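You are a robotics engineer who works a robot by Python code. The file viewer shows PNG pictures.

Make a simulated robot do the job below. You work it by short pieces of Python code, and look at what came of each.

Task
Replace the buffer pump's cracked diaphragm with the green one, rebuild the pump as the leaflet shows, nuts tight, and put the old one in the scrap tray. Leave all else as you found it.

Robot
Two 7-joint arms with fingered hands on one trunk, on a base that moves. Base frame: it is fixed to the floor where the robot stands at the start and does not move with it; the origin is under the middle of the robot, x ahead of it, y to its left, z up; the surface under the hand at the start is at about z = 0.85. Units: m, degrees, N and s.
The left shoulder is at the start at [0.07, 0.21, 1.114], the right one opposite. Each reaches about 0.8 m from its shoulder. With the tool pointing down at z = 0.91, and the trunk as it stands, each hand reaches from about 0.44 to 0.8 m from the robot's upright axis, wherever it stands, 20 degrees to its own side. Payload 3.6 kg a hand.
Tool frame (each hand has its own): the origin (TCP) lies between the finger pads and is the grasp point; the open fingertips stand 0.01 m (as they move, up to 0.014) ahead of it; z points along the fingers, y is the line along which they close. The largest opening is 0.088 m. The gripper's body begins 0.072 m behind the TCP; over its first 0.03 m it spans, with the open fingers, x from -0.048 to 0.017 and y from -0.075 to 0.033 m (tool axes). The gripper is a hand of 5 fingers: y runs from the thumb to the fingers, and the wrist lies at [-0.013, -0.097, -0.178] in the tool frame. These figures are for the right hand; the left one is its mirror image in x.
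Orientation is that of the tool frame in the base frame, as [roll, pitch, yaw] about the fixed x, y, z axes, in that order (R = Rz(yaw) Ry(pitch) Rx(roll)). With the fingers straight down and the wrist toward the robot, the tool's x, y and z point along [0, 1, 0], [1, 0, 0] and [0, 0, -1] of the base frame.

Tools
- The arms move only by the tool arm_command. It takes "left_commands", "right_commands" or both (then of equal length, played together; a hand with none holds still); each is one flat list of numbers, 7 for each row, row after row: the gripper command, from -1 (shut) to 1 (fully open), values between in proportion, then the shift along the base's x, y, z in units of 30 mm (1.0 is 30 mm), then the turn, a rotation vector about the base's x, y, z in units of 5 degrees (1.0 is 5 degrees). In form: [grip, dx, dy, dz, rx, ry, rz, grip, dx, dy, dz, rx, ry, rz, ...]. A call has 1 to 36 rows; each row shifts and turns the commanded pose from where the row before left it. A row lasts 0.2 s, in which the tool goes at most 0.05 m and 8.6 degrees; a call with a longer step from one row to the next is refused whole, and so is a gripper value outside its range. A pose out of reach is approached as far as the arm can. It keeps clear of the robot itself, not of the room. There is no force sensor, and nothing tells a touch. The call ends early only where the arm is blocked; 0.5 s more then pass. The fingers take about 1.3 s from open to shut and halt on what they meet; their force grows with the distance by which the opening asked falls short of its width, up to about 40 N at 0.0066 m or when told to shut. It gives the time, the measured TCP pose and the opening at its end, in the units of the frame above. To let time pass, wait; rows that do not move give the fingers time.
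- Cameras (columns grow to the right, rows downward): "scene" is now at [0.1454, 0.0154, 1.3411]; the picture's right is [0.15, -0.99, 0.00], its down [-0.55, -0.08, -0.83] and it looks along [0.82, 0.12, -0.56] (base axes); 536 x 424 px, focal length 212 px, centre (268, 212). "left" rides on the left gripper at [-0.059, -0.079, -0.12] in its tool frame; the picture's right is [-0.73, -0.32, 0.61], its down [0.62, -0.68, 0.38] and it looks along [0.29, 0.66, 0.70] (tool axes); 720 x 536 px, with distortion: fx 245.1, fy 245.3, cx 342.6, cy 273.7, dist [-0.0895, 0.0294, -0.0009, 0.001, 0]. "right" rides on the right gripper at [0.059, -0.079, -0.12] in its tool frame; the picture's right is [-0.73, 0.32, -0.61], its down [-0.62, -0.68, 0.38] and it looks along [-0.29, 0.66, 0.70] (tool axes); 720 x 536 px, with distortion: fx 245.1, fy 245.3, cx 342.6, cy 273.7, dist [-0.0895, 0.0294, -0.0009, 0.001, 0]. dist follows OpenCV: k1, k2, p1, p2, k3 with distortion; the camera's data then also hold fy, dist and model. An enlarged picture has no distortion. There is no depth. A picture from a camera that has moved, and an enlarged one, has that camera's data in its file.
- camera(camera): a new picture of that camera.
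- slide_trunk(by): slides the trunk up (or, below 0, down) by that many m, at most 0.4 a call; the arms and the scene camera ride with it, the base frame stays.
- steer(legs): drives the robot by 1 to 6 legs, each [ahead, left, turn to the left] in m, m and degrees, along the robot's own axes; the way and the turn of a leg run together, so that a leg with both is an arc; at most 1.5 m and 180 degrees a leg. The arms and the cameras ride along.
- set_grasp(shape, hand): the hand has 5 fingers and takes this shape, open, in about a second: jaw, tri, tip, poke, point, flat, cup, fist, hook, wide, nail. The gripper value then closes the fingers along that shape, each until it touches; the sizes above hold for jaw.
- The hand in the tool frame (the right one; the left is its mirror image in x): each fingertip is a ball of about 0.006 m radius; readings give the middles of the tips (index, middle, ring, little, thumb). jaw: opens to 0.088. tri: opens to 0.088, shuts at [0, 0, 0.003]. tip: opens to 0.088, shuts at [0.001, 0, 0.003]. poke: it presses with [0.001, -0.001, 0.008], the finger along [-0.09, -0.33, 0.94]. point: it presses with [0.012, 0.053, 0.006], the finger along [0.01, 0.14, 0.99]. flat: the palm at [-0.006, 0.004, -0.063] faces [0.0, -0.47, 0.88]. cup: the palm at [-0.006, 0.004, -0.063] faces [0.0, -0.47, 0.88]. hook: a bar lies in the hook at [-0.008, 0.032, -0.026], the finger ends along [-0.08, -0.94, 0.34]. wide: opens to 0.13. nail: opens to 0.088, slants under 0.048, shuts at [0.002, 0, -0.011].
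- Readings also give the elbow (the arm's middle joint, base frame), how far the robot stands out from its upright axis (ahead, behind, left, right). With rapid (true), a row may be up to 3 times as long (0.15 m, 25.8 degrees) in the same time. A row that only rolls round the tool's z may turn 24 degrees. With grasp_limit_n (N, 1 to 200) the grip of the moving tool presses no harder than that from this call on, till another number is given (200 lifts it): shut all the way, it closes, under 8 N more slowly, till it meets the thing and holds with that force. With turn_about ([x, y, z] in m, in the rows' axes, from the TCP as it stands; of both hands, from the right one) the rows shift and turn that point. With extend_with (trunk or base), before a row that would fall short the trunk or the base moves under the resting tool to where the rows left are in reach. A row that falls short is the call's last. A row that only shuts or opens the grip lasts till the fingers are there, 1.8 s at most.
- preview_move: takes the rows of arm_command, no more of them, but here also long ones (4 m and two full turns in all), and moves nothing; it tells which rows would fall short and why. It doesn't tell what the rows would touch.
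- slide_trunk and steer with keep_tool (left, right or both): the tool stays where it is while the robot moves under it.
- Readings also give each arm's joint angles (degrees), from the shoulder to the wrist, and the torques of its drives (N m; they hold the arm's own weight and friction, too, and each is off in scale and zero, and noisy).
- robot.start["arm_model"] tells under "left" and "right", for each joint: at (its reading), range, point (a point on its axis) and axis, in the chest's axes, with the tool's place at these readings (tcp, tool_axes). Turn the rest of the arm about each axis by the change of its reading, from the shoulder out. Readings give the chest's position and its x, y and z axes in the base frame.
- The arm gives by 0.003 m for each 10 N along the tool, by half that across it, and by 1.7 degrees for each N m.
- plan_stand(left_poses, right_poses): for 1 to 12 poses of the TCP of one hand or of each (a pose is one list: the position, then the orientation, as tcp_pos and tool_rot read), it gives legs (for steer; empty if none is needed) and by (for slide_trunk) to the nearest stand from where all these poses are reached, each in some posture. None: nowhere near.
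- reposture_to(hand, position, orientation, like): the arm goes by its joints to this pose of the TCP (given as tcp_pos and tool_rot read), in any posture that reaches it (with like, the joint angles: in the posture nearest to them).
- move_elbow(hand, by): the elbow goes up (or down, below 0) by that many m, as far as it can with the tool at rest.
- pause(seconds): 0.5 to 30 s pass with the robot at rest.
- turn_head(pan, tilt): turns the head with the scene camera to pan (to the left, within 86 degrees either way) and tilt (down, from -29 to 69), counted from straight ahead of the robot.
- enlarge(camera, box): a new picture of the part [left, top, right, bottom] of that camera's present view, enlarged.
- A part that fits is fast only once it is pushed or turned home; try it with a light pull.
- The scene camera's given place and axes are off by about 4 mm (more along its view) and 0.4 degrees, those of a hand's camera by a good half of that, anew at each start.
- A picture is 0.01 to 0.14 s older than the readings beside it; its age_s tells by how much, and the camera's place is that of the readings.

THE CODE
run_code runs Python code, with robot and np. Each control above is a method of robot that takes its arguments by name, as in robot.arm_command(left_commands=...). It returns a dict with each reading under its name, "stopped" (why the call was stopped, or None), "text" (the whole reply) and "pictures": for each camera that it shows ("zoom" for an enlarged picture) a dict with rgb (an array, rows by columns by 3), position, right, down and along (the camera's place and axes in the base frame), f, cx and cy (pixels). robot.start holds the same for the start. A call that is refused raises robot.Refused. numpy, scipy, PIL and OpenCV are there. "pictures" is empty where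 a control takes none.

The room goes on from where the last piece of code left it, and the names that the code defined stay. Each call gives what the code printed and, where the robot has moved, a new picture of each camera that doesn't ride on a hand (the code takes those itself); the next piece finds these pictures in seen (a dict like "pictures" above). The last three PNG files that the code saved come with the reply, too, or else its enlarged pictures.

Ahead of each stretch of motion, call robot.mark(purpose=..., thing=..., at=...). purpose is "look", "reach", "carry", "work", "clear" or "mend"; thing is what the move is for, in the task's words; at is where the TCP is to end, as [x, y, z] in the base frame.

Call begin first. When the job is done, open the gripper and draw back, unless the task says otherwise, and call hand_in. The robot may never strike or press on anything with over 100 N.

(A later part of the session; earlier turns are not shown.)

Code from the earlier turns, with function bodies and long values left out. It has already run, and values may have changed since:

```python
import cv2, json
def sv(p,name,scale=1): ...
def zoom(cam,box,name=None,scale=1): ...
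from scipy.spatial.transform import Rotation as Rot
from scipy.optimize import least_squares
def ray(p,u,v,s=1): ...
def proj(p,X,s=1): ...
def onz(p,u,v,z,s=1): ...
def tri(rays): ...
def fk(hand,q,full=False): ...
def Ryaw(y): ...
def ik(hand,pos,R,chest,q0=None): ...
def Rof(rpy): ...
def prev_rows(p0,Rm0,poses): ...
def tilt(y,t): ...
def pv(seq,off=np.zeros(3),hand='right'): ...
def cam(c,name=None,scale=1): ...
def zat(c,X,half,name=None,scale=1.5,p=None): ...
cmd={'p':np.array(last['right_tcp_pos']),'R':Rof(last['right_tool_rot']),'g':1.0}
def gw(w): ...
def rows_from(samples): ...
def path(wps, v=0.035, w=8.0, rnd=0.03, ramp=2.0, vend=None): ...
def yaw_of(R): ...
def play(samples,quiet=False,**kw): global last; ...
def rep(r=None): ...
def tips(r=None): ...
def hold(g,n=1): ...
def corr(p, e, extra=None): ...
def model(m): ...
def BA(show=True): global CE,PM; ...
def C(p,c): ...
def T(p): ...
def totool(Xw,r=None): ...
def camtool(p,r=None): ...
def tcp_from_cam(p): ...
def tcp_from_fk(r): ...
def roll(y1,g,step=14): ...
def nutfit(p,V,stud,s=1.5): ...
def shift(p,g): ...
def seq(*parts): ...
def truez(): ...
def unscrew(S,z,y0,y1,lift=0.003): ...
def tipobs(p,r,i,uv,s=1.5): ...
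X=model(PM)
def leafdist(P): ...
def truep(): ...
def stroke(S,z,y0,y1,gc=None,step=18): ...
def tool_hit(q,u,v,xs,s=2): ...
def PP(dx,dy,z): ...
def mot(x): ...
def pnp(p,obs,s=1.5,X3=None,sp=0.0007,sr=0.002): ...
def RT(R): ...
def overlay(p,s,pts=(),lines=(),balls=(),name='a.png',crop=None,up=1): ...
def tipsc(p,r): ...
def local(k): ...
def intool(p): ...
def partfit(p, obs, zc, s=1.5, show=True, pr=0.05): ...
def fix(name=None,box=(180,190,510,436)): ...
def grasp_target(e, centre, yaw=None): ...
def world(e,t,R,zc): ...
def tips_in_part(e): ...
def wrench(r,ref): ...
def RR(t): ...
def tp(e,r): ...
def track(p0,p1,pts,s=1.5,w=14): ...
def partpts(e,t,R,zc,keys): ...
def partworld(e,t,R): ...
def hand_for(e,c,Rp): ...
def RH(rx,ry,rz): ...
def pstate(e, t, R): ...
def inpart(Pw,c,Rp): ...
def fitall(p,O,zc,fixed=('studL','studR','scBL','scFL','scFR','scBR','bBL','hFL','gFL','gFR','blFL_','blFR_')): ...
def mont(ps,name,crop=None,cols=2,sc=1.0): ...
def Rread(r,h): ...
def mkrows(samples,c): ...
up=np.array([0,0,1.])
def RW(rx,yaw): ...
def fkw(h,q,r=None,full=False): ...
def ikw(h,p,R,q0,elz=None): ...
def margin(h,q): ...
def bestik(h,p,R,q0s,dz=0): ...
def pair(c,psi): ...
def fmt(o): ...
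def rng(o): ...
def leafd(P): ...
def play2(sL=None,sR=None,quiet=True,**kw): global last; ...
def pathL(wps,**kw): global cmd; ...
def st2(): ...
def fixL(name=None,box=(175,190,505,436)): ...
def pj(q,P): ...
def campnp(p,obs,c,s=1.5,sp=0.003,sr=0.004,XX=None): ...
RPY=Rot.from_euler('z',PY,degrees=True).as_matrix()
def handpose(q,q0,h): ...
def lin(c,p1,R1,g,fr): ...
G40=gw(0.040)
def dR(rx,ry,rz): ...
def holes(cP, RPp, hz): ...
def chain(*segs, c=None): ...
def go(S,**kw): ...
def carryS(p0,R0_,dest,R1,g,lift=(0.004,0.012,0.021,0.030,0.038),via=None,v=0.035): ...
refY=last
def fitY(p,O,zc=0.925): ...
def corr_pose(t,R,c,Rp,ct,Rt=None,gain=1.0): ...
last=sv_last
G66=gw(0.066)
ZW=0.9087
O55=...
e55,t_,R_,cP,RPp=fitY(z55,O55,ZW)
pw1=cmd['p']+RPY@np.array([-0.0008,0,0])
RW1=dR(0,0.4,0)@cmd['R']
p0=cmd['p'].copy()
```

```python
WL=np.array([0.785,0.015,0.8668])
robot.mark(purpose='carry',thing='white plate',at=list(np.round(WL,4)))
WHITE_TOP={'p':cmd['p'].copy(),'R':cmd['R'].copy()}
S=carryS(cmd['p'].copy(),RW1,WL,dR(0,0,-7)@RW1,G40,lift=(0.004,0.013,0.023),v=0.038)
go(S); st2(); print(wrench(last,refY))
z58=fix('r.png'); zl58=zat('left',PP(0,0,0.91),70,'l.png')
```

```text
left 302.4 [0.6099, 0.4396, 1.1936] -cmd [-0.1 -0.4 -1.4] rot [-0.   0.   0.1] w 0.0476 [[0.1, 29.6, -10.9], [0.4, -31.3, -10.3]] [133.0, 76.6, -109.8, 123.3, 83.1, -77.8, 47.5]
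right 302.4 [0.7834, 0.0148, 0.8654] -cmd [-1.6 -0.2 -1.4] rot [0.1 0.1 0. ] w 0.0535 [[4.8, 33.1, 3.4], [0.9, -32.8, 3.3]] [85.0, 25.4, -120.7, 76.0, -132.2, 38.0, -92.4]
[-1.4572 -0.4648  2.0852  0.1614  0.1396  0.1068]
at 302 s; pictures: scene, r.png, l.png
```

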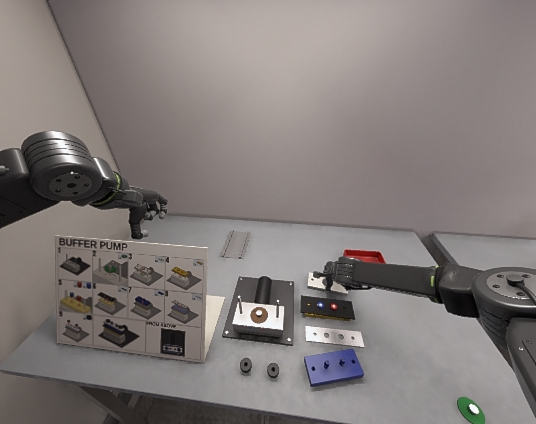

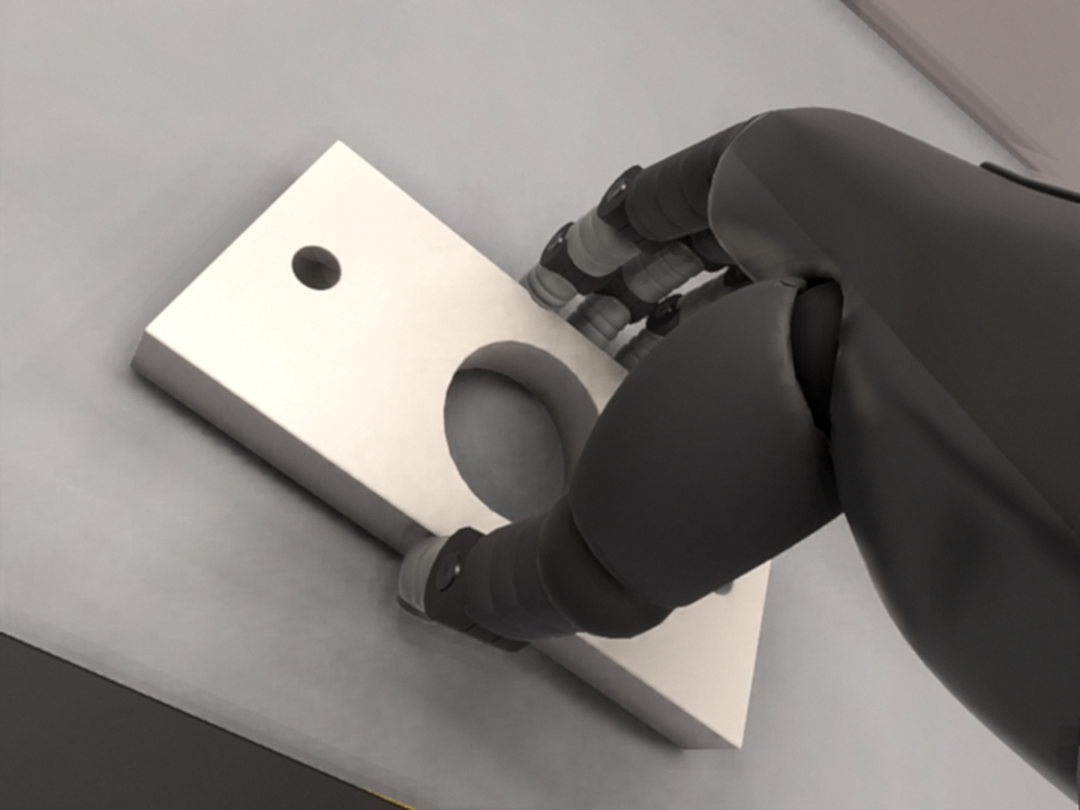

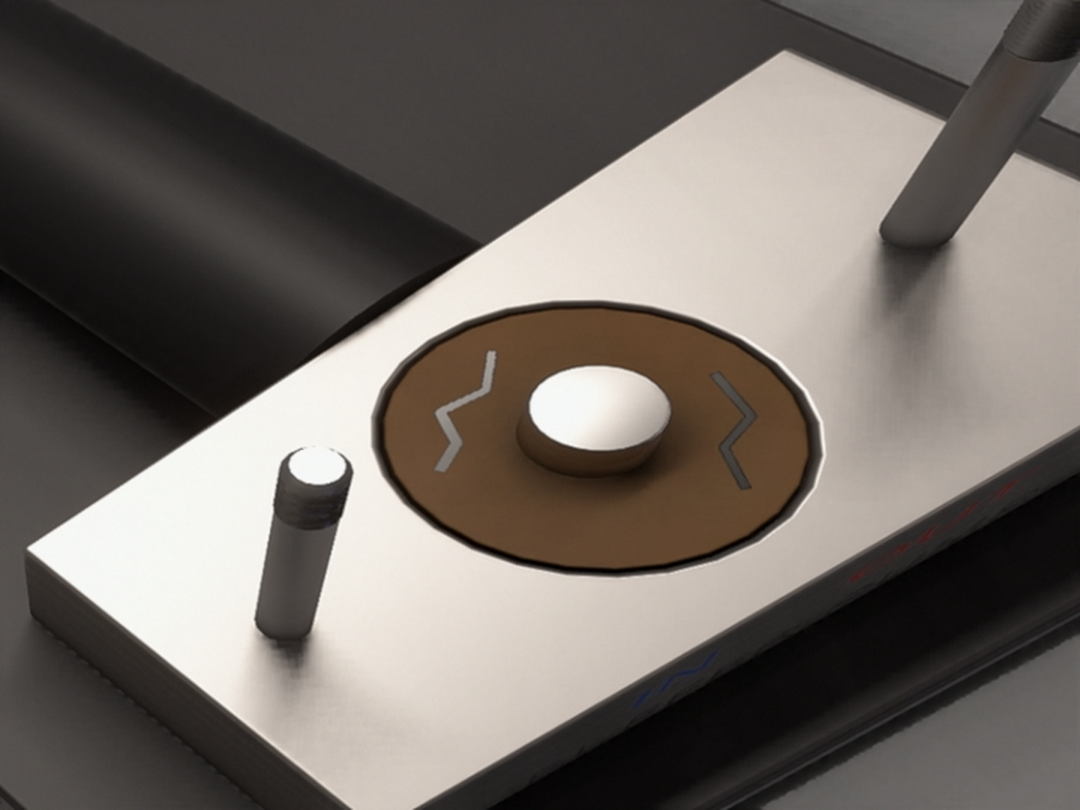

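```python
zs58=zat('scene',PP(0,0,0.91),36,'a.png')
zs59=zat('scene',np.array([0.493,-0.261,0.86]),30,'b.png')
zs60=zat('scene',np.array([0.88,-0.135,0.87]),36,'c.png')
print({k:np.round(v,4) for k,v in zs59.items() if k!='rgb'})
```

```text
{'position': array([0.296 , 0.1534, 1.4647]), 'right': array([ 0.1424, -0.9898,  0.0004]), 'down': array([-0.5517, -0.0796, -0.8302]), 'along': array([ 0.8218,  0.118 , -0.5574]), 'f': np.float64(1891.4), 'cx': np.float64(-1572.3), 'cy': np.float64(-1469.9), 'age_s': np.float64(0.02)}
at 302 s; pictures: a.png, b.png, c.png
```

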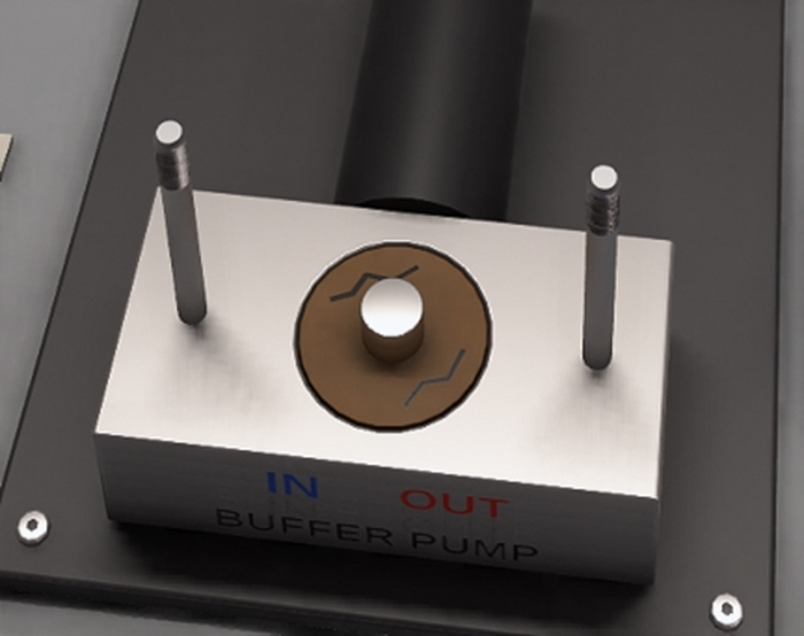

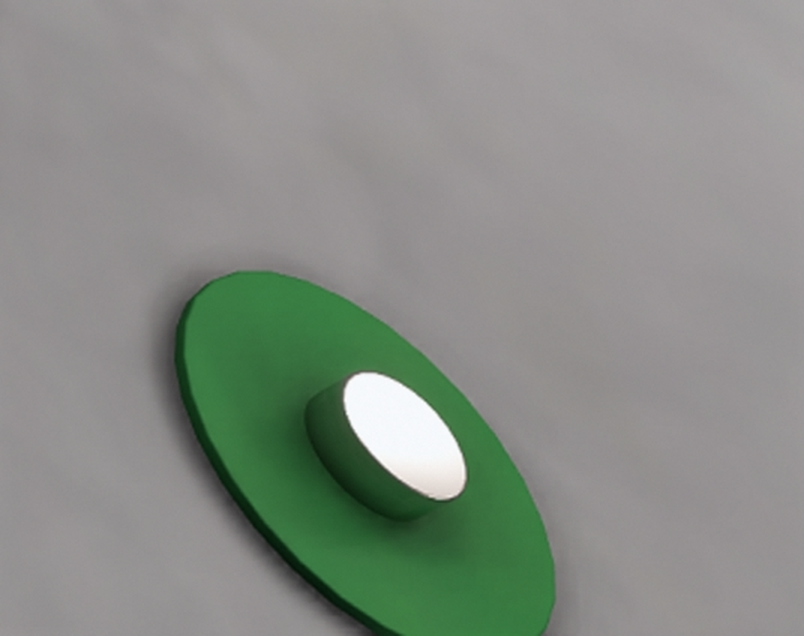

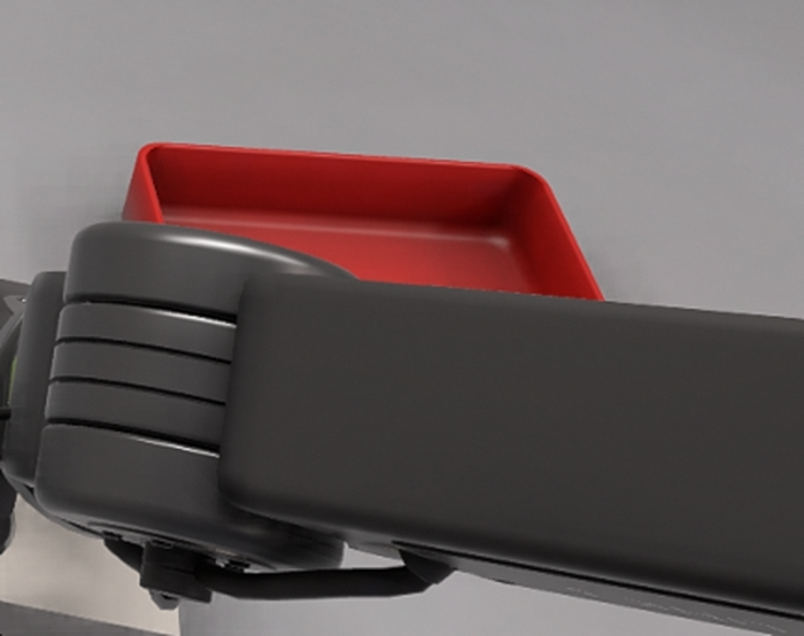

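```python
def hit(q,uv,z,s=1.5):
    u,v=np.array(uv,float)/s
    d=np.array(q['along'])+(u-q['cx'])/q['f']*np.array(q['right'])+(v-q['cy'])/q['f']*np.array(q['down'])
    return np.array(q['position'])+d*(z-q['position'][2])/d[2]
def rayq(q,uv,s=1.5):
    u,v=np.array(uv,float)/s
    d=np.array(q['along'])+(u-q['cx'])/q['f']*np.array(q['right'])+(v-q['cy'])/q['f']*np.array(q['down'])
    return np.array(q['position']),d/np.linalg.norm(d)
def tri2(*rs):
    A=sum(np.eye(3)-np.outer(d,d) for p,d in rs); b=sum((np.eye(3)-np.outer(d,d))@p for p,d in rs); x=np.linalg.solve(A,b)
    return x,[round(float(np.linalg.norm(np.cross(x-p,d)))*1000,2) for p,d in rs]
qs,_=campnp(zs58,{'studL':(170,133),'studR':(604,178),'hFL':(95,433),'hFR':(658,497),'hBR':(673,241),'scFL':(32,526),'scFR':(727,610)},'scene')
ql,_=campnp(zl58,{'studL':(317,466),'hBL':(27,549),'hBR':(786,49)},'left')
bt,er=tri2(rayq(qs,(392,307)),rayq(ql,(600,408))); print('boss top',bt,er,inpart(bt,PP(0,0,0.901),RPY))
for nm,q,pts_,z in(('boss s',qs,[(361,307),(423,307)],bt[2]),('boss l',ql,[(529,408),(671,408)],bt[2]),('disc s',qs,[(298,335),(489,335)],0.901),('disc l',ql,[(383,432),(809,440)],0.901),('recess l',ql,[(372,432),(824,440)],0.901)):
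    a,b=[hit(q,p_,z) for p_ in pts_]; print(nm,round(np.linalg.norm(a-b)*1000,1),inpart((a+b)/2,PP(0,0,0.901),RPY))
qg=C(zs59,'scene')
for z in(0.866,0.868,0.870): print(z,hit(qg,(405,436),z))
print('disc',hit(qg,(368,470),0.856))
qt=C(zs60,'scene'); print([np.round(hit(qt,p_,0.881),3) for p_ in[(147,146),(535,170),(602,298)]])
```

```text
scene corr mm [-0.9 -0.1  0.7] deg [-0.   -0.06  0.05] res {'studL': [-0.2, -0.5], 'studR': [0.8, -0.5], 'hFL': [-0.5, 0.6], 'hFR': [-0.4, 2.2], 'hBR': [-0.6, -1.6], 'scFL': [1.4, 0.1], 'scFR': [-0.7, -0.3]}
left corr mm [-1.9  1.2 -0.1] deg [ 0.04 -0.41 -0.05] res {'studL': [0.4, 0.9], 'hBL': [-0.5, -1.0], 'hBR': [-0.1, -0.0]}
boss top [0.6169 0.2208 0.9129] [0.18, 0.18] [[ 0.  -0.  11.9]]
boss s 15.5 [[-0.1  0.1 11.9]]
boss l 15.4 [[ 0.3 -0.  11.9]]
disc s 48.4 [[-0.5 -0.   0. ]]
disc l 47.7 [[0.4 0.1 0. ]]
recess l 50.6 [[0.3 0.  0. ]]
0.866 [ 0.4912 -0.2713  0.866 ]
0.868 [ 0.4905 -0.2699  0.868 ]
0.87 [ 0.4899 -0.2686  0.87  ]
disc [ 0.4891 -0.2695  0.856 ]
[array([ 0.94 , -0.069,  0.881]), array([ 0.946, -0.201,  0.881]), array([ 0.887, -0.206,  0.881])]
at 302 s; pictures: none, as the robot has not moved
```

```python
WHITE={'p':cmd['p']-0.0015*up,'R':cmd['R'].copy()}
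RD=RT(RH(0,0,0)); pD=PP(0,0.002,0.9125)
for tgt,yw,pit in [((0.885,-0.135,0.878),-10,0),((0.885,-0.135,0.88),-10,8),((0.885,-0.135,0.882),-10,14),((0.88,-0.125,0.878),-20,5),((0.88,-0.125,0.878),-20,10)]:
    Rt=RH(0,-pit,0); Rt=Rot.from_euler('z',yw,degrees=True).as_matrix()@Rt
    tgt=np.array(tgt)
    S=[(cmd['p']+0.13*up,cmd['R'],0),(pD+0.1*up,RD,0),(pD,RD,0),(pD+0.1*up,RD,0),(tgt+0.06*up,Rt,0),(tgt,Rt,0),(tgt+0.05*up,Rt,0),(np.array([0.68,-0.2,0.94]),Ryaw(-20),0),(np.array([0.49,-0.27,0.92]),Ryaw(-30),0),(np.array([0.49,-0.27,0.867]),Ryaw(-30),0)]
    r=robot.preview_move(right_commands=mkrows(S,cmd)); print(tgt,yw,pit,np.round(Rt[:,2],2),r['text'].split('\n')[0][:230])
```

```text
[ 0.885 -0.135  0.878] -10 0 [ 0.  0. -1.] right hand would fall short: row 10 (row 10: joint 3, 5 at its end (1 is at the shoulder); short by 0.006 m and 0.0 degrees; another posture of the arm reaches the last pose; with extend_with the robot looks for a place from which
[ 0.885 -0.135  0.88 ] -10 8 [ 0.14 -0.02 -0.99] right hand would fall short: row 10 (row 10: joint 3, 5 at its end (1 is at the shoulder); short by 0.006 m and 0.0 degrees; another posture of the arm reaches the last pose; with extend_with the robot looks for a place from which
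[ 0.885 -0.135  0.882] -10 14 [ 0.24 -0.04 -0.97] right hand would fall short: row 10 (row 10: joint 3, 5 at its end (1 is at the shoulder); short by 0.006 m and 0.0 degrees; another posture of the arm reaches the last pose; with extend_with the robot looks for a place from which
[ 0.88  -0.125  0.878] -20 5 [ 0.08 -0.03 -1.  ] right hand would fall short: row 10 (row 10: joint 3, 5 at its end (1 is at the shoulder); short by 0.006 m and 0.0 degrees; another posture of the arm reaches the last pose; with extend_with the robot looks for a place from which
[ 0.88  -0.125  0.878] -20 10 [ 0.16 -0.06 -0.98] right hand would fall short: row 10 (row 10: joint 3, 5 at its end (1 is at the shoulder); short by 0.006 m and 0.0 degrees; another posture of the arm reaches the last pose; with extend_with the robot looks for a place from which
at 302 s; pictures: scene
```

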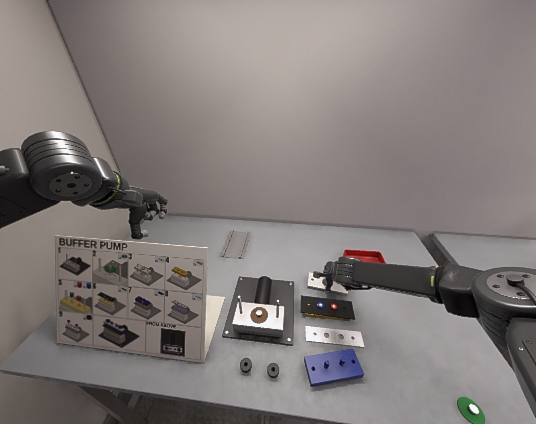

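```python
robot.mark(purpose='reach',thing='cracked diaphragm',at=list(np.round(pD,4)))
bias=np.array([-0.0005,0.0003,-0.002])
G30=gw(0.030)
S=[(WHITE['p'],cmd['R'],G40),(WHITE['p'],cmd['R'],G66),(WHITE['p'],cmd['R'],G66)]
S+=chain(([(WHITE['p']+0.03*up,cmd['R'],G66),(np.array([0.765,0.04,0.98]),RD,gw(0.05)),(T(pD)+0.1*up,RD,G30),(T(pD)+0.04*up,RD,G30),(T(pD)+0.008*up,RD,G30)],dict(v=0.038,rnd=0.03)),c={'p':WHITE['p'],'R':cmd['R'],'g':G66})
go(S); st2(); refD=last
z59=fix('r.png'); zl59=zat('left',PP(0,0,0.91),60,'l.png')
```

```text
left 308.0 [0.61, 0.4399, 1.1936] -cmd [ 0.  -0.1 -1.4] rot [-0.   0.   0.1] w 0.0476 [[0.1, 29.6, -10.9], [0.4, -31.3, -10.3]] [133.1, 76.3, -109.6, 123.0, 83.5, -78.1, 47.5]
right 308.0 [0.6156, 0.2234, 0.9206] -cmd [-1.7  0.8 -1.9] rot [ 0.3  0.  -0. ] w 0.0294 [[4.7, 21.2, 3.3], [-0.2, -21.8, 3.5]] [95.7, -0.9, -121.1, 99.8, -129.3, 69.3, -63.8]
at 308 s; pictures: scene, r.png, l.png
```

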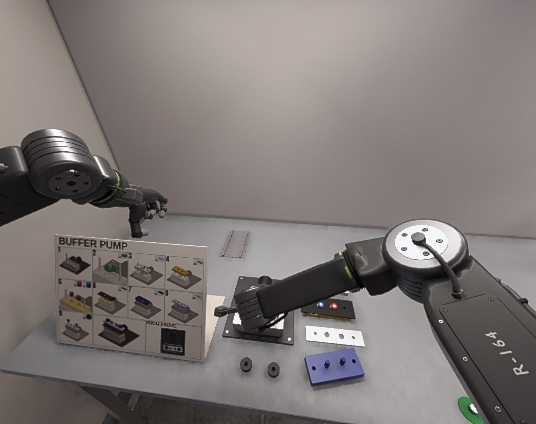

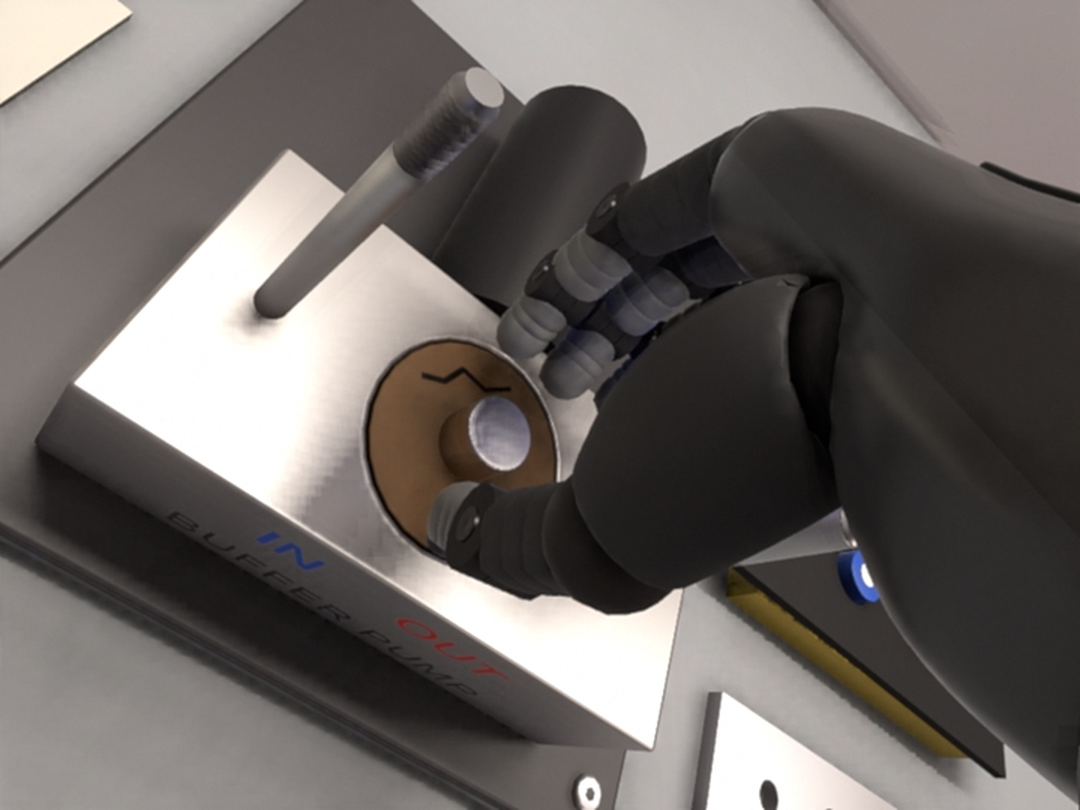

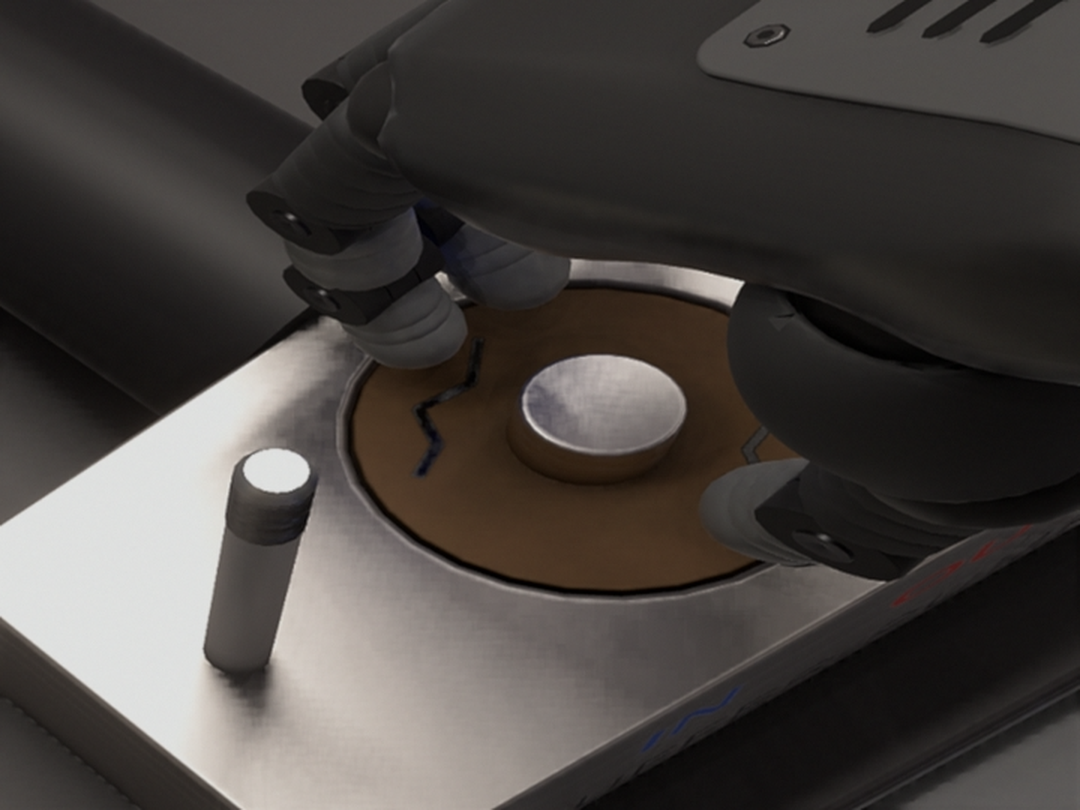

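```python
X['boss']=bt
q_,t_,R_=pnp(z59,{'studL':(484,87),'hFL':(74,384),'hBL':(289,149),'hFR':(654,749),'scFR':(588,793),'boss':(500,433)})
o=inpart(t_,PP(0,0,0.901),RPY)[0]; print(o)
want=np.array([0.8,2.0,11.3])
pDg=cmd['p']+RPY@((want-o)/1000)
G4=gw(0.004)
play2(sR=lin(cmd,pDg,cmd['R'],G30,[(1,1,0.6),(1,1,1)])+[(pDg,cmd['R'],G30)]+[(pDg,cmd['R'],G4)]*2,grasp_limit_n=7)
st2(); print(last['right_fingertips'],wrench(last,refD))
z60=fix('r.png'); zl60=zat('left',PP(0,0,0.91),60,'l.png')
```

```text
pnp rms px 1.1 corr [-0.2822  1.5818 -0.52    0.6015 -0.6686  0.3795] tcp [0.6152 0.2229 0.9211] -cmd [-2.1184  0.3416 -1.3708] rot [ 0.0767 -0.2196 -0.0872]
[-1.6  2.1 20.1]
left 310.3 [0.6092, 0.4404, 1.1952] -cmd [-0.8  0.4  0.2] rot [-0.   0.   0.1] w 0.0476 [[0.1, 29.6, -10.9], [0.4, -31.3, -10.3]] [133.1, 76.2, -109.6, 123.0, 83.5, -78.0, 47.5]
right 310.3 [0.6173, 0.2236, 0.911] -cmd [-2.4  1.1 -2.7] rot [ 0.3  0.  -0. ] w 0.0075 [[4.5, 10.9, 3.0], [0.8, -12.5, 2.6]] [94.7, -1.2, -121.8, 98.7, -130.2, 68.6, -63.8]
[[0.0045, 0.0109, 0.003], [-0.0094, 0.01, 0.0043], [-0.0229, 0.0044, 0.0007], [-0.0351, 0.0067, -0.0104], [0.0008, -0.0125, 0.0026]] [ 2.6172  0.3771 -2.231  -0.1031  0.041   0.0108]
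at 310 s; pictures: scene, r.png, l.png
```

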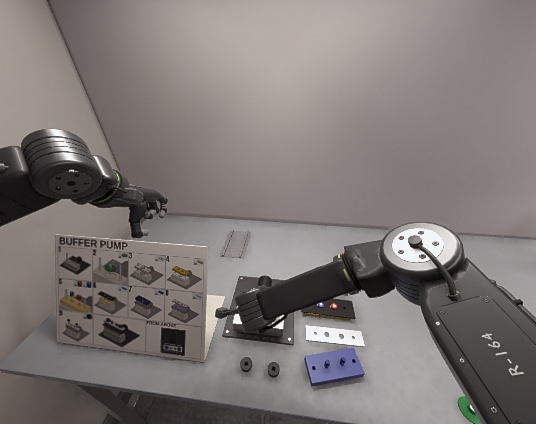

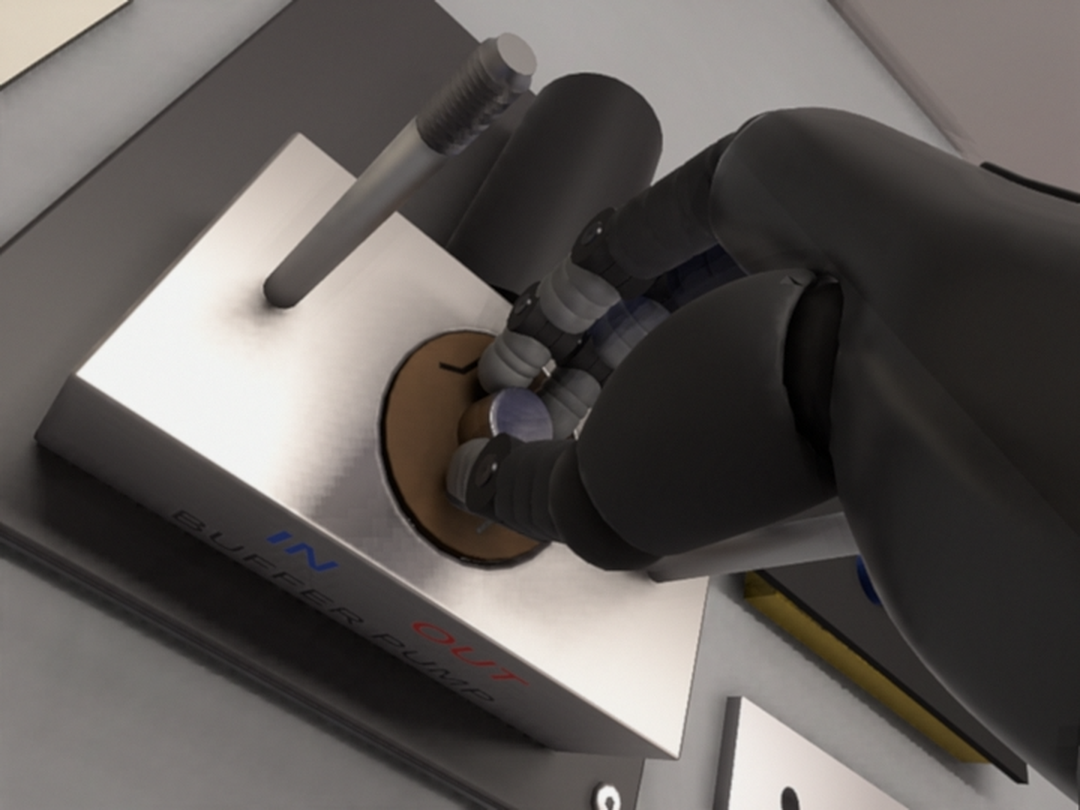

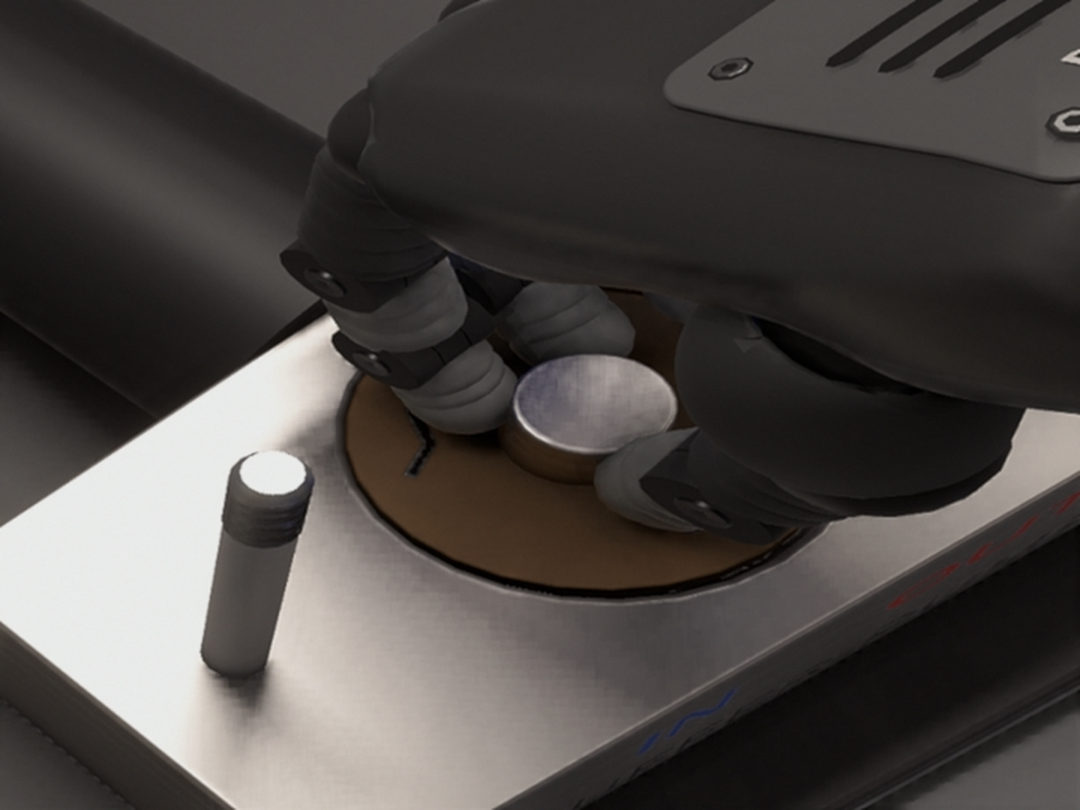

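```python
TR=np.array([0.888,-0.135,0.873])
robot.mark(purpose='carry',thing='cracked diaphragm',at=list(TR))
DIA={'p':cmd['p'].copy(),'R':cmd['R'].copy()}
Rt=Rot.from_euler('z',-12,degrees=True).as_matrix()@RD
p0=cmd['p'].copy()
S=[(p0+0.003*up,RD,G4),(p0+0.012*up,RD,G4)]
S+=chain(([(p0+0.105*up,RD,G4),(np.array([0.87,-0.125,0.975]),Rt,G4),(TR+0.04*up,Rt,G4)],dict(v=0.04,rnd=0.025)),c={'p':S[-1][0],'R':RD,'g':G4})
print(np.round([s[0] for s in S],3))
go(S); st2()
z61=cam('right','r.png',1.5); zl61=zat('left',PP(0,0,0.91),70,'l.png')
```

```text
[[ 0.62   0.223  0.917]
 [ 0.62   0.223  0.926]
 [ 0.62   0.223  0.936]
 [ 0.62   0.223  0.965]
 [ 0.62   0.222  1.003]
 [ 0.634  0.203  1.016]
 [ 0.657  0.171  1.012]
 [ 0.68   0.139  1.008]
 [ 0.703  0.107  1.004]
 [ 0.725  0.076  1.   ]
 [ 0.748  0.044  0.996]
 [ 0.771  0.012  0.992]
 [ 0.794 -0.019  0.988]
 [ 0.817 -0.051  0.984]
 [ 0.84  -0.083  0.98 ]
 [ 0.862 -0.113  0.975]
 [ 0.877 -0.129  0.95 ]
 [ 0.885 -0.133  0.922]
 [ 0.888 -0.135  0.913]]
left 315.6 [0.6097, 0.4399, 1.1951] -cmd [-0.3 -0.1  0.1] rot [0.1 0.  0.1] w 0.0476 [[0.1, 29.6, -10.9], [0.4, -31.3, -10.3]] [133.2, 76.5, -109.6, 123.1, 83.5, -78.1, 47.4]
right 315.6 [0.889, -0.1342, 0.9123] -cmd [ 1.   0.8 -0.7] rot [ 0.1 -0.1  0.3] w 0.0086 [[4.5, 10.9, 3.0], [0.2, -11.4, 1.7]] [82.2, 20.5, -113.4, 33.4, -93.4, 36.2, -144.6]
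at 316 s; pictures: scene, r.png, l.png
```

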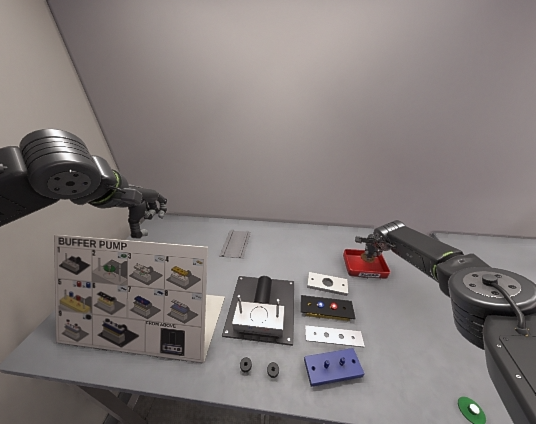

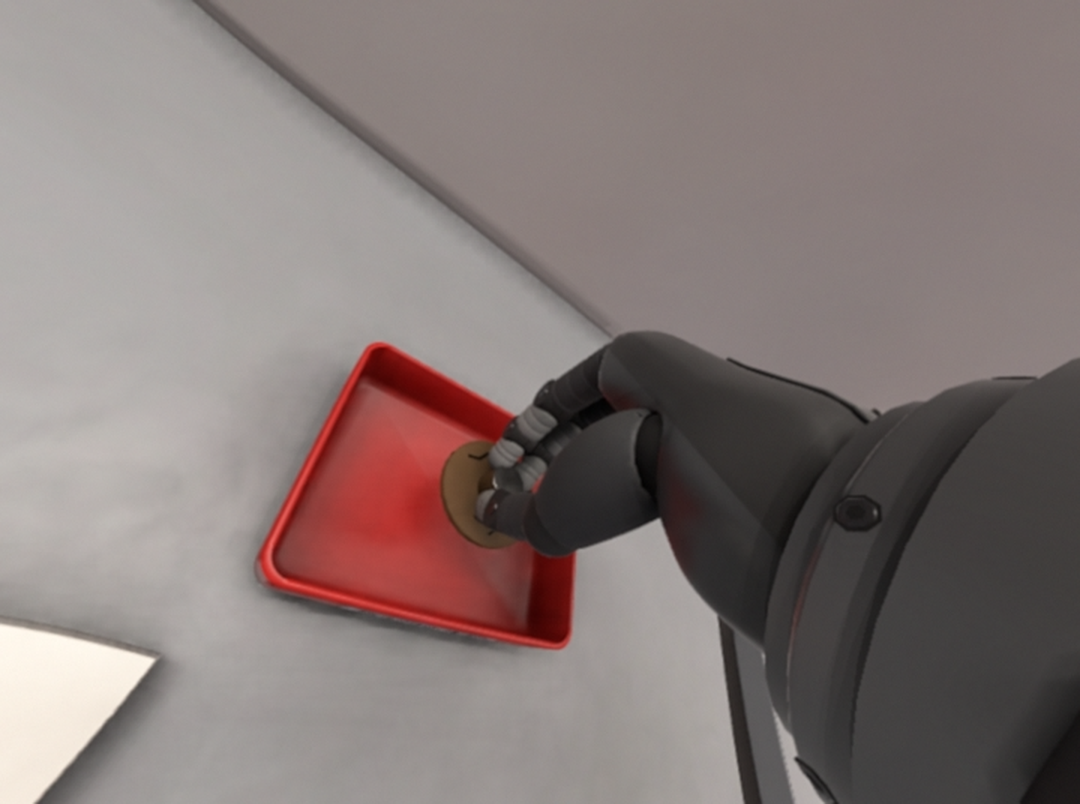

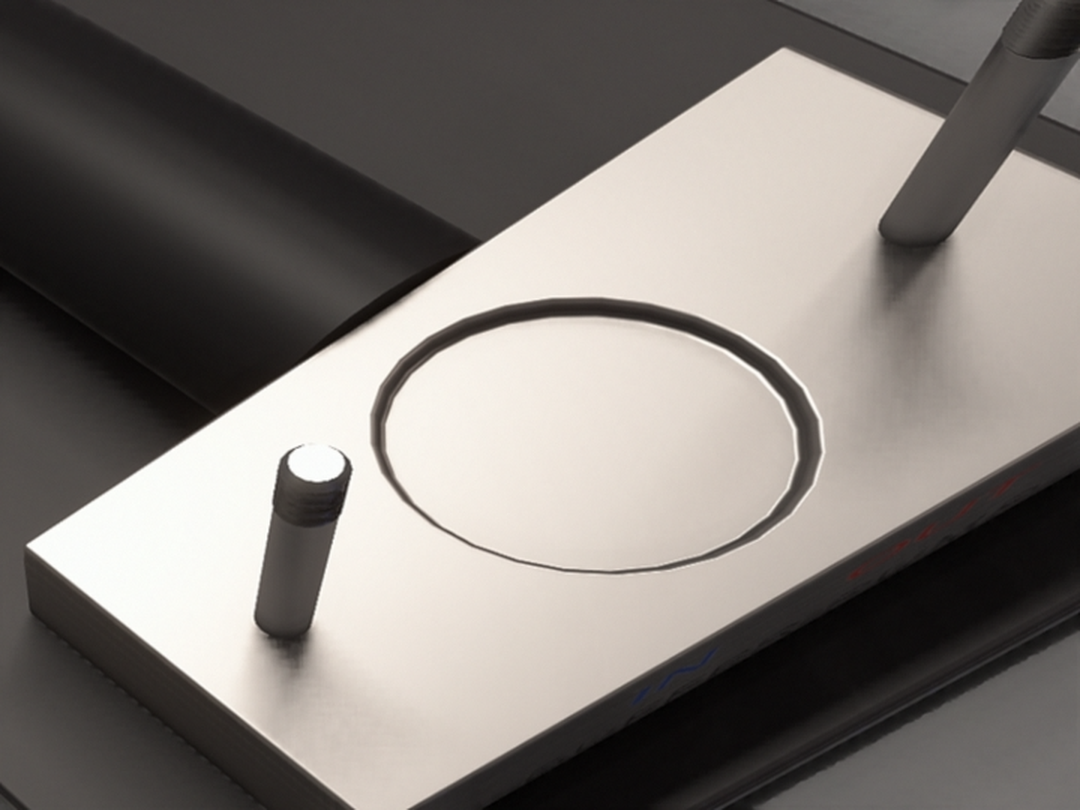

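```python
zt_=zoom('right',[150,200,420,460],None,1.5)
print([np.round(onz(C(z61,'right'),(u/1.5,v/1.5),0.881),3) for u,v in[(378,343),(262,580),(568,645)]])
TR=np.array([0.882,-0.135,0.8715])
GR=np.array([0.4906,-0.270,0.8527+0.003+0.0113])
S=lin(cmd,TR,Rt,G4,[0.2,0.55,0.85,1.0])+[(TR,Rt,G4),(TR,Rt,gw(0.026))]
for yw in(-15,-5,5):
    Rg_=Rot.from_euler('z',yw,degrees=True).as_matrix()@RD
    pG=GR+Rg_@np.array([0.002,0.0008,0])
    S2=chain(([(TR+np.array([-0.004,0,0.045]),Rt,G30),(np.array([0.80,-0.16,0.945]),Rt,G30),(np.array([0.56,-0.255,0.925]),Rg_,G30),(pG+0.03*up,Rg_,G30),(pG+0.014*up,Rg_,G30)],dict(v=0.04,rnd=0.03)),c={'p':TR,'R':Rt,'g':gw(0.026)})
    r=robot.preview_move(right_commands=mkrows(S+S2+[(pG-0.002*up,Rg_,G30)],cmd)); print(yw,len(S+S2),r['text'].split('\n')[0][:200])
```

```text
Traceback (most recent call last):
  File "code145", line 2, in <module>
    print([np.round(onz(C(z61,'right'),(u/1.5,v/1.5),0.881),3) for u,v in[(378,343),(262,580),(568,645)]])
                    ~~~^^^^^^^^^^^^^^^^^^^^^^^^^^^^^^^^^^^^
TypeError: onz() missing 1 required positional argument: 'z'
at 316 s; pictures: 621_zoom.png
```

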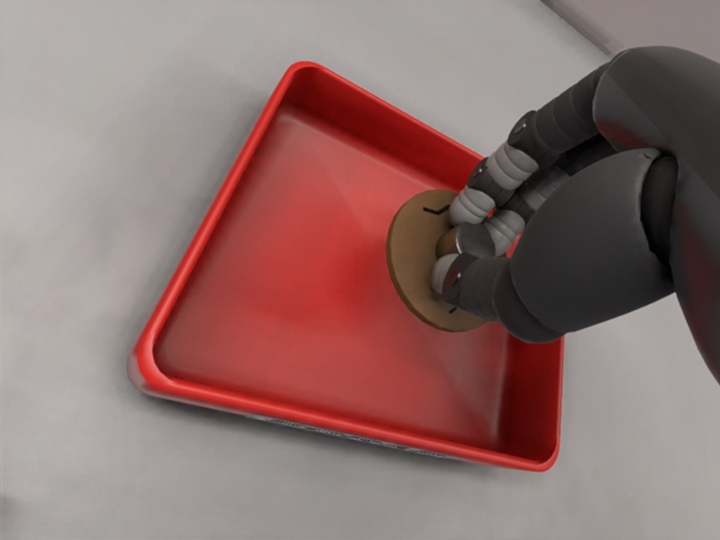

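```python
qt=C(zt_,'right'); print([np.round(hit(qt,p_,0.881,1.0),3) for p_ in[(302,65),(143,378),(553,466)]])
TR=np.array([0.882,-0.135,0.8715])
GR=np.array([0.4906,-0.270,0.8527+0.003+0.0113])
S=lin(cmd,TR,Rt,G4,[0.2,0.55,0.85,1.0])+[(TR,Rt,G4),(TR,Rt,gw(0.026))]
for yw in(-15,-5,5):
    Rg_=Rot.from_euler('z',yw,degrees=True).as_matrix()@RD
    pG=GR+Rg_@np.array([0.002,0.0008,0])
    S2=chain(([(TR+np.array([-0.004,0,0.045]),Rt,G30),(np.array([0.80,-0.16,0.945]),Rt,G30),(np.array([0.56,-0.255,0.925]),Rg_,G30),(pG+0.03*up,Rg_,G30),(pG+0.014*up,Rg_,G30)],dict(v=0.04,rnd=0.03)),c={'p':TR,'R':Rt,'g':gw(0.026)})
    r=robot.preview_move(right_commands=mkrows(S+S2+[(pG-0.002*up,Rg_,G30)],cmd)); print(yw,len(S+S2),r['text'].split('\n')[0][:200])
```

```text
[array([ 0.938, -0.069,  0.881]), array([ 0.833, -0.074,  0.881]), array([ 0.84 , -0.209,  0.881])]
-15 21 every row is in reach
-5 21 every row is in reach
5 21 every row is in reach
at 316 s; pictures: scene
```

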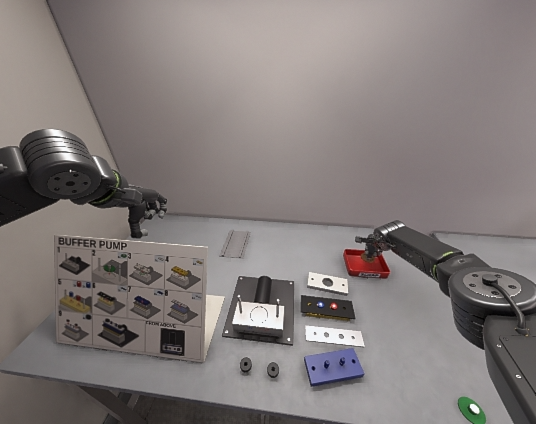

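```python
go(S)
Rg_=Rot.from_euler('z',-10,degrees=True).as_matrix()@RD
pG=GR+Rg_@np.array([0.002,0.0008,0])
robot.mark(purpose='reach',thing='green diaphragm',at=list(np.round(pG,4)))
S2=chain(([(TR+np.array([-0.004,0,0.045]),Rt,G30),(np.array([0.80,-0.16,0.945]),Rt,G30),(np.array([0.56,-0.255,0.925]),Rg_,G30),(pG+0.03*up,Rg_,G30),(pG+0.016*up,Rg_,G30)],dict(v=0.04,rnd=0.03)))
go(S2); st2(); refG=last
z62=fix('r.png'); zs62=zat('scene',np.array([0.88,-0.135,0.87]),36,'s.png')
```

```text
left 322.1 [0.6097, 0.4381, 1.1942] -cmd [-0.3 -1.9 -0.8] rot [0.1 0.  0.1] w 0.0476 [[0.1, 29.6, -10.9], [0.4, -31.3, -10.3]] [132.3, 76.2, -109.0, 122.7, 83.3, -78.0, 47.3]
right 322.1 [0.4926, -0.2691, 0.8819] -cmd [ 0.9 -0.9 -1.1] rot [0.1 0.  0.2] w 0.027 [[4.7, 20.8, 4.0], [0.2, -21.0, 3.4]] [89.9, 102.5, -129.3, 127.9, -157.4, 37.6, -110.7]
at 322 s; pictures: scene, r.png, s.png
```

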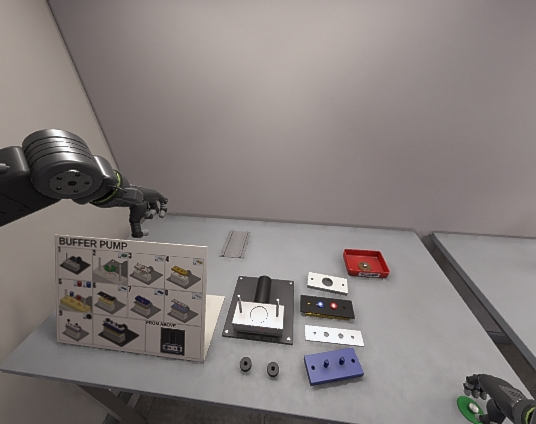

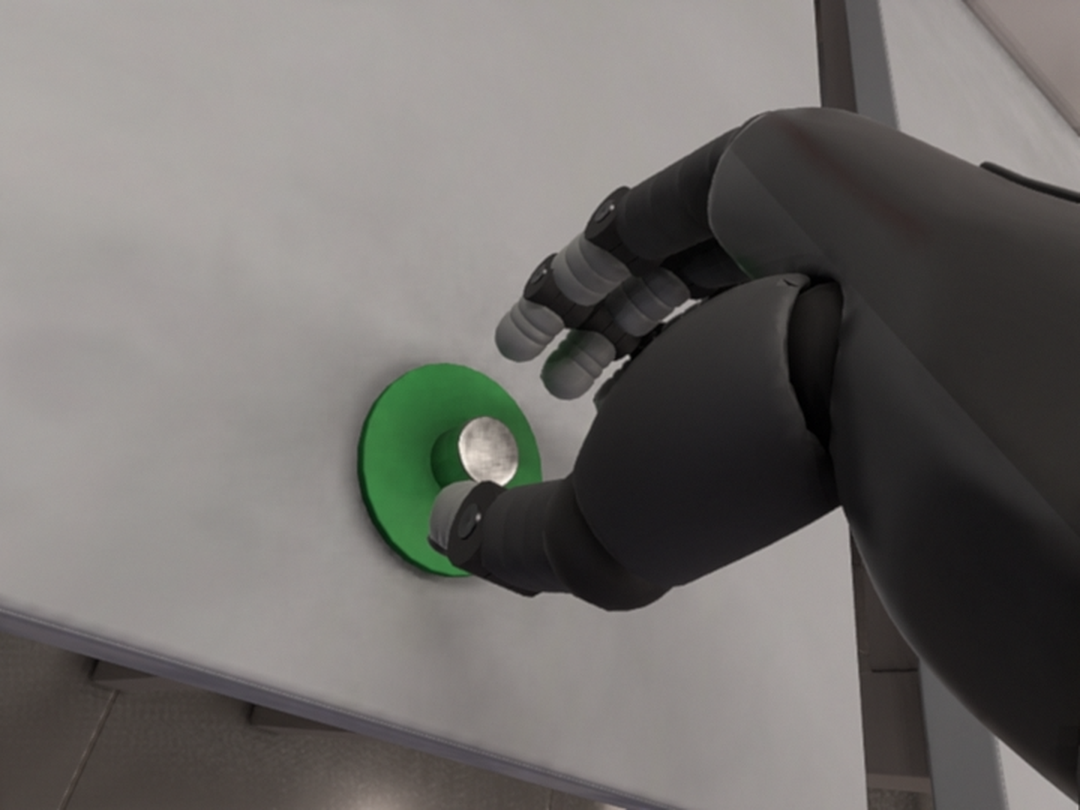

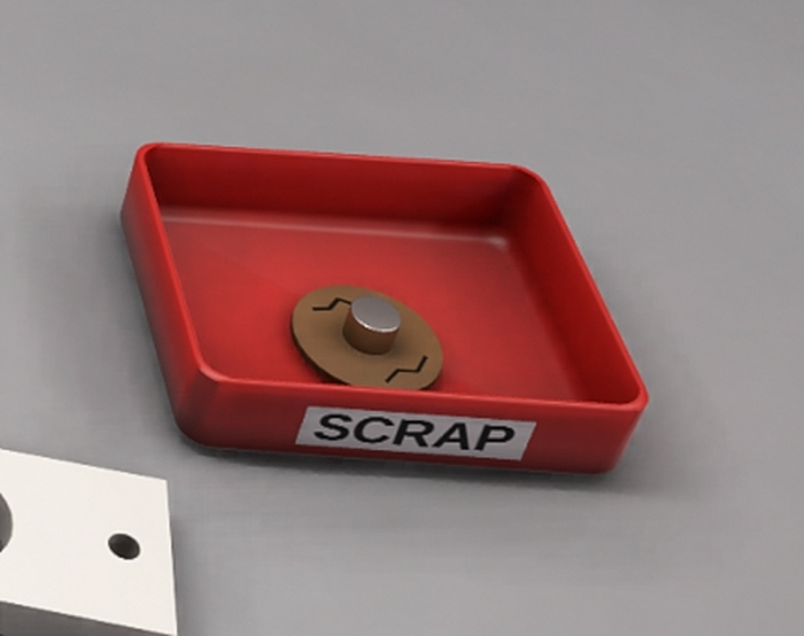

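```python
def toolcam(p):
    # calibrated camera expressed in the tool frame
    q=C(p,'right'); t,R=tcp_from_cam(p)
    d=dict(q); d['position']=R.T@(np.array(q['position'])-t)
    for k in('right','down','along'): d[k]=R.T@np.array(q[k])
    return d
def projn(q,P):
    d=np.atleast_2d(P)-np.array(q['position']); z=d@np.array(q['along'])
    return np.c_[q['cx']+q['f']*(d@np.array(q['right']))/z,q['cy']+q['f']*(d@np.array(q['down']))/z]
def discfit(p,rim,bosstop,s=1.5,tilt_sd=0.02,x0=(0,0,0.02)):
    # rim: pixels on the top edge of the disc; bosstop: centre pixel of the boss's top. tool frame, z down
    q=toolcam(p); rim=np.array(rim,float)/s; b=np.array(bosstop,float)/s
    def f(x):
        Rr=Rot.from_rotvec([x[3],x[4],0]).as_matrix(); n=Rr[:,2]; c=x[:3]; out=[]
        for u in rim:
            o,d=rayq(q,u,1.0); P=o+d*((c-o)@n)/(d@n); out.append((np.linalg.norm(P-c)-0.024)*3000)
        out+=list((projn(q,c-0.0119*n)[0]-b)*2)+[x[3]/tilt_sd,x[4]/tilt_sd]
        return out
    sol=least_squares(f,list(x0)+[0,0]); print('disc in tool mm',np.round(sol.x[:3]*1000,1),'tilt deg',np.round(np.degrees(sol.x[3:]),1),'rms',np.sqrt(np.mean(sol.fun**2)))
    return sol.x
def greenrim(p,s=1.5):
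    im=cv2.resize(np.asarray(p['rgb']),None,fx=s,fy=s,interpolation=cv2.INTER_CUBIC).astype(float)
    m=((im[...,1]-0.5*(im[...,0]+im[...,2]))>30).astype(np.uint8)
    c=max(cv2.findContours(m,cv2.RETR_EXTERNAL,cv2.CHAIN_APPROX_NONE)[0],key=len)
    return cv2.convexHull(c)[:,0,:]
H=greenrim(z62); print(H.tolist())
```

```text
[[453, 364], [460, 365], [464, 366], [470, 368], [477, 371], [485, 375], [491, 379], [498, 384], [508, 394], [514, 401], [519, 409], [522, 414], [532, 434], [535, 443], [537, 450], [539, 460], [541, 478], [541, 479], [467, 574], [465, 575], [449, 575], [439, 573], [431, 571], [428, 570], [421, 566], [413, 561], [407, 557], [392, 543], [389, 539], [377, 521], [376, 519], [368, 501], [367, 498], [365, 491], [361, 471], [361, 442], [364, 428], [365, 424], [366, 421], [371, 410], [375, 402], [382, 393], [388, 386], [394, 381], [404, 374], [407, 372], [411, 370], [416, 368], [425, 365], [429, 364]]
at 322 s; pictures: none, as the robot has not moved
```

```python
def discfit(p,rim,bosstop,s=1.5,tilt_sd=0.02,x0=(0,0,0.02),th=0.0028):
    q=toolcam(p); rim=np.array(rim,float)/s; b=np.array(bosstop,float)/s
    def f(x):
        Rr=Rot.from_rotvec([x[3],x[4],0]).as_matrix(); n=Rr[:,2]; c=x[:3]; out=[]
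        for u in rim:
            o,d=rayq(q,u,1.0); rr=[]
            for cc in(c,c+th*n):
                P=o+d*((cc-o)@n)/(d@n); rr.append(np.linalg.norm(P-cc))
            out.append((min(rr)-0.024)*3000)
        out+=list((projn(q,c-0.0119*n)[0]-b)*3)+[x[3]/tilt_sd,x[4]/tilt_sd]
        return out
    sol=least_squares(f,list(x0)+[0,0]); print('disc in tool mm',np.round(sol.x[:3]*1000,1),'tilt deg',np.round(np.degrees(sol.x[3:]),1),'rms',np.sqrt(np.mean(sol.fun**2)))
    return sol.x
xg=discfit(z62,H,(488,451),tilt_sd=0.003)
t,R=tcp_from_cam(z62); print(t+R@xg[:3])
# same measure on the old one, as a check
t,R=tcp_from_cam(z59); tq=toolcam(z59); print('old expected',np.round(R_.T@(PP(0,0,0.901)-t_)*1000,1))
discfit(z59,[(367,430),(378,385),(410,350),(450,340),(490,350),(525,378),(548,420),(555,465)],(500,433),tilt_sd=0.003,th=0)
```

```text
disc in tool mm [-7.2  3.2 32.3] tilt deg [0.1 0.1] rms 0.7102730130973843
[ 0.4944 -0.2769  0.8504]
old expected [-2.1  1.5 20.1]
disc in tool mm [-1.1 -0.3 17.8] tilt deg [-0.  0.] rms 0.4000283665877315
at 322 s; pictures: none, as the robot has not moved
```

```python
qr=C(z62,'right')
for z in(0.864,0.8655,0.867,0.8685): print(z,hit(qr,(488,451),z))
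print(tri2(rayq(qr,(488,451)),rayq(qg,(405,436))))
zz=zoom('right',[285,295,350,345],'a.png',1.5)
zz2=zat('scene',np.array([0.491,-0.27,0.865]),22,'b.png')
print(tcp_from_cam(z62)[0],last['right_tcp_pos'])
```

```text
0.864 [ 0.4934 -0.2759  0.864 ]
0.8655 [ 0.4927 -0.2751  0.8655]
0.867 [ 0.4919 -0.2742  0.867 ]
0.8685 [ 0.4912 -0.2734  0.8685]
(array([ 0.4937, -0.2761,  0.8612]), [1.41, 1.41])
[ 0.4922 -0.2693  0.8828] [0.4926, -0.2691, 0.8819]
at 322 s; pictures: a.png, b.png
```

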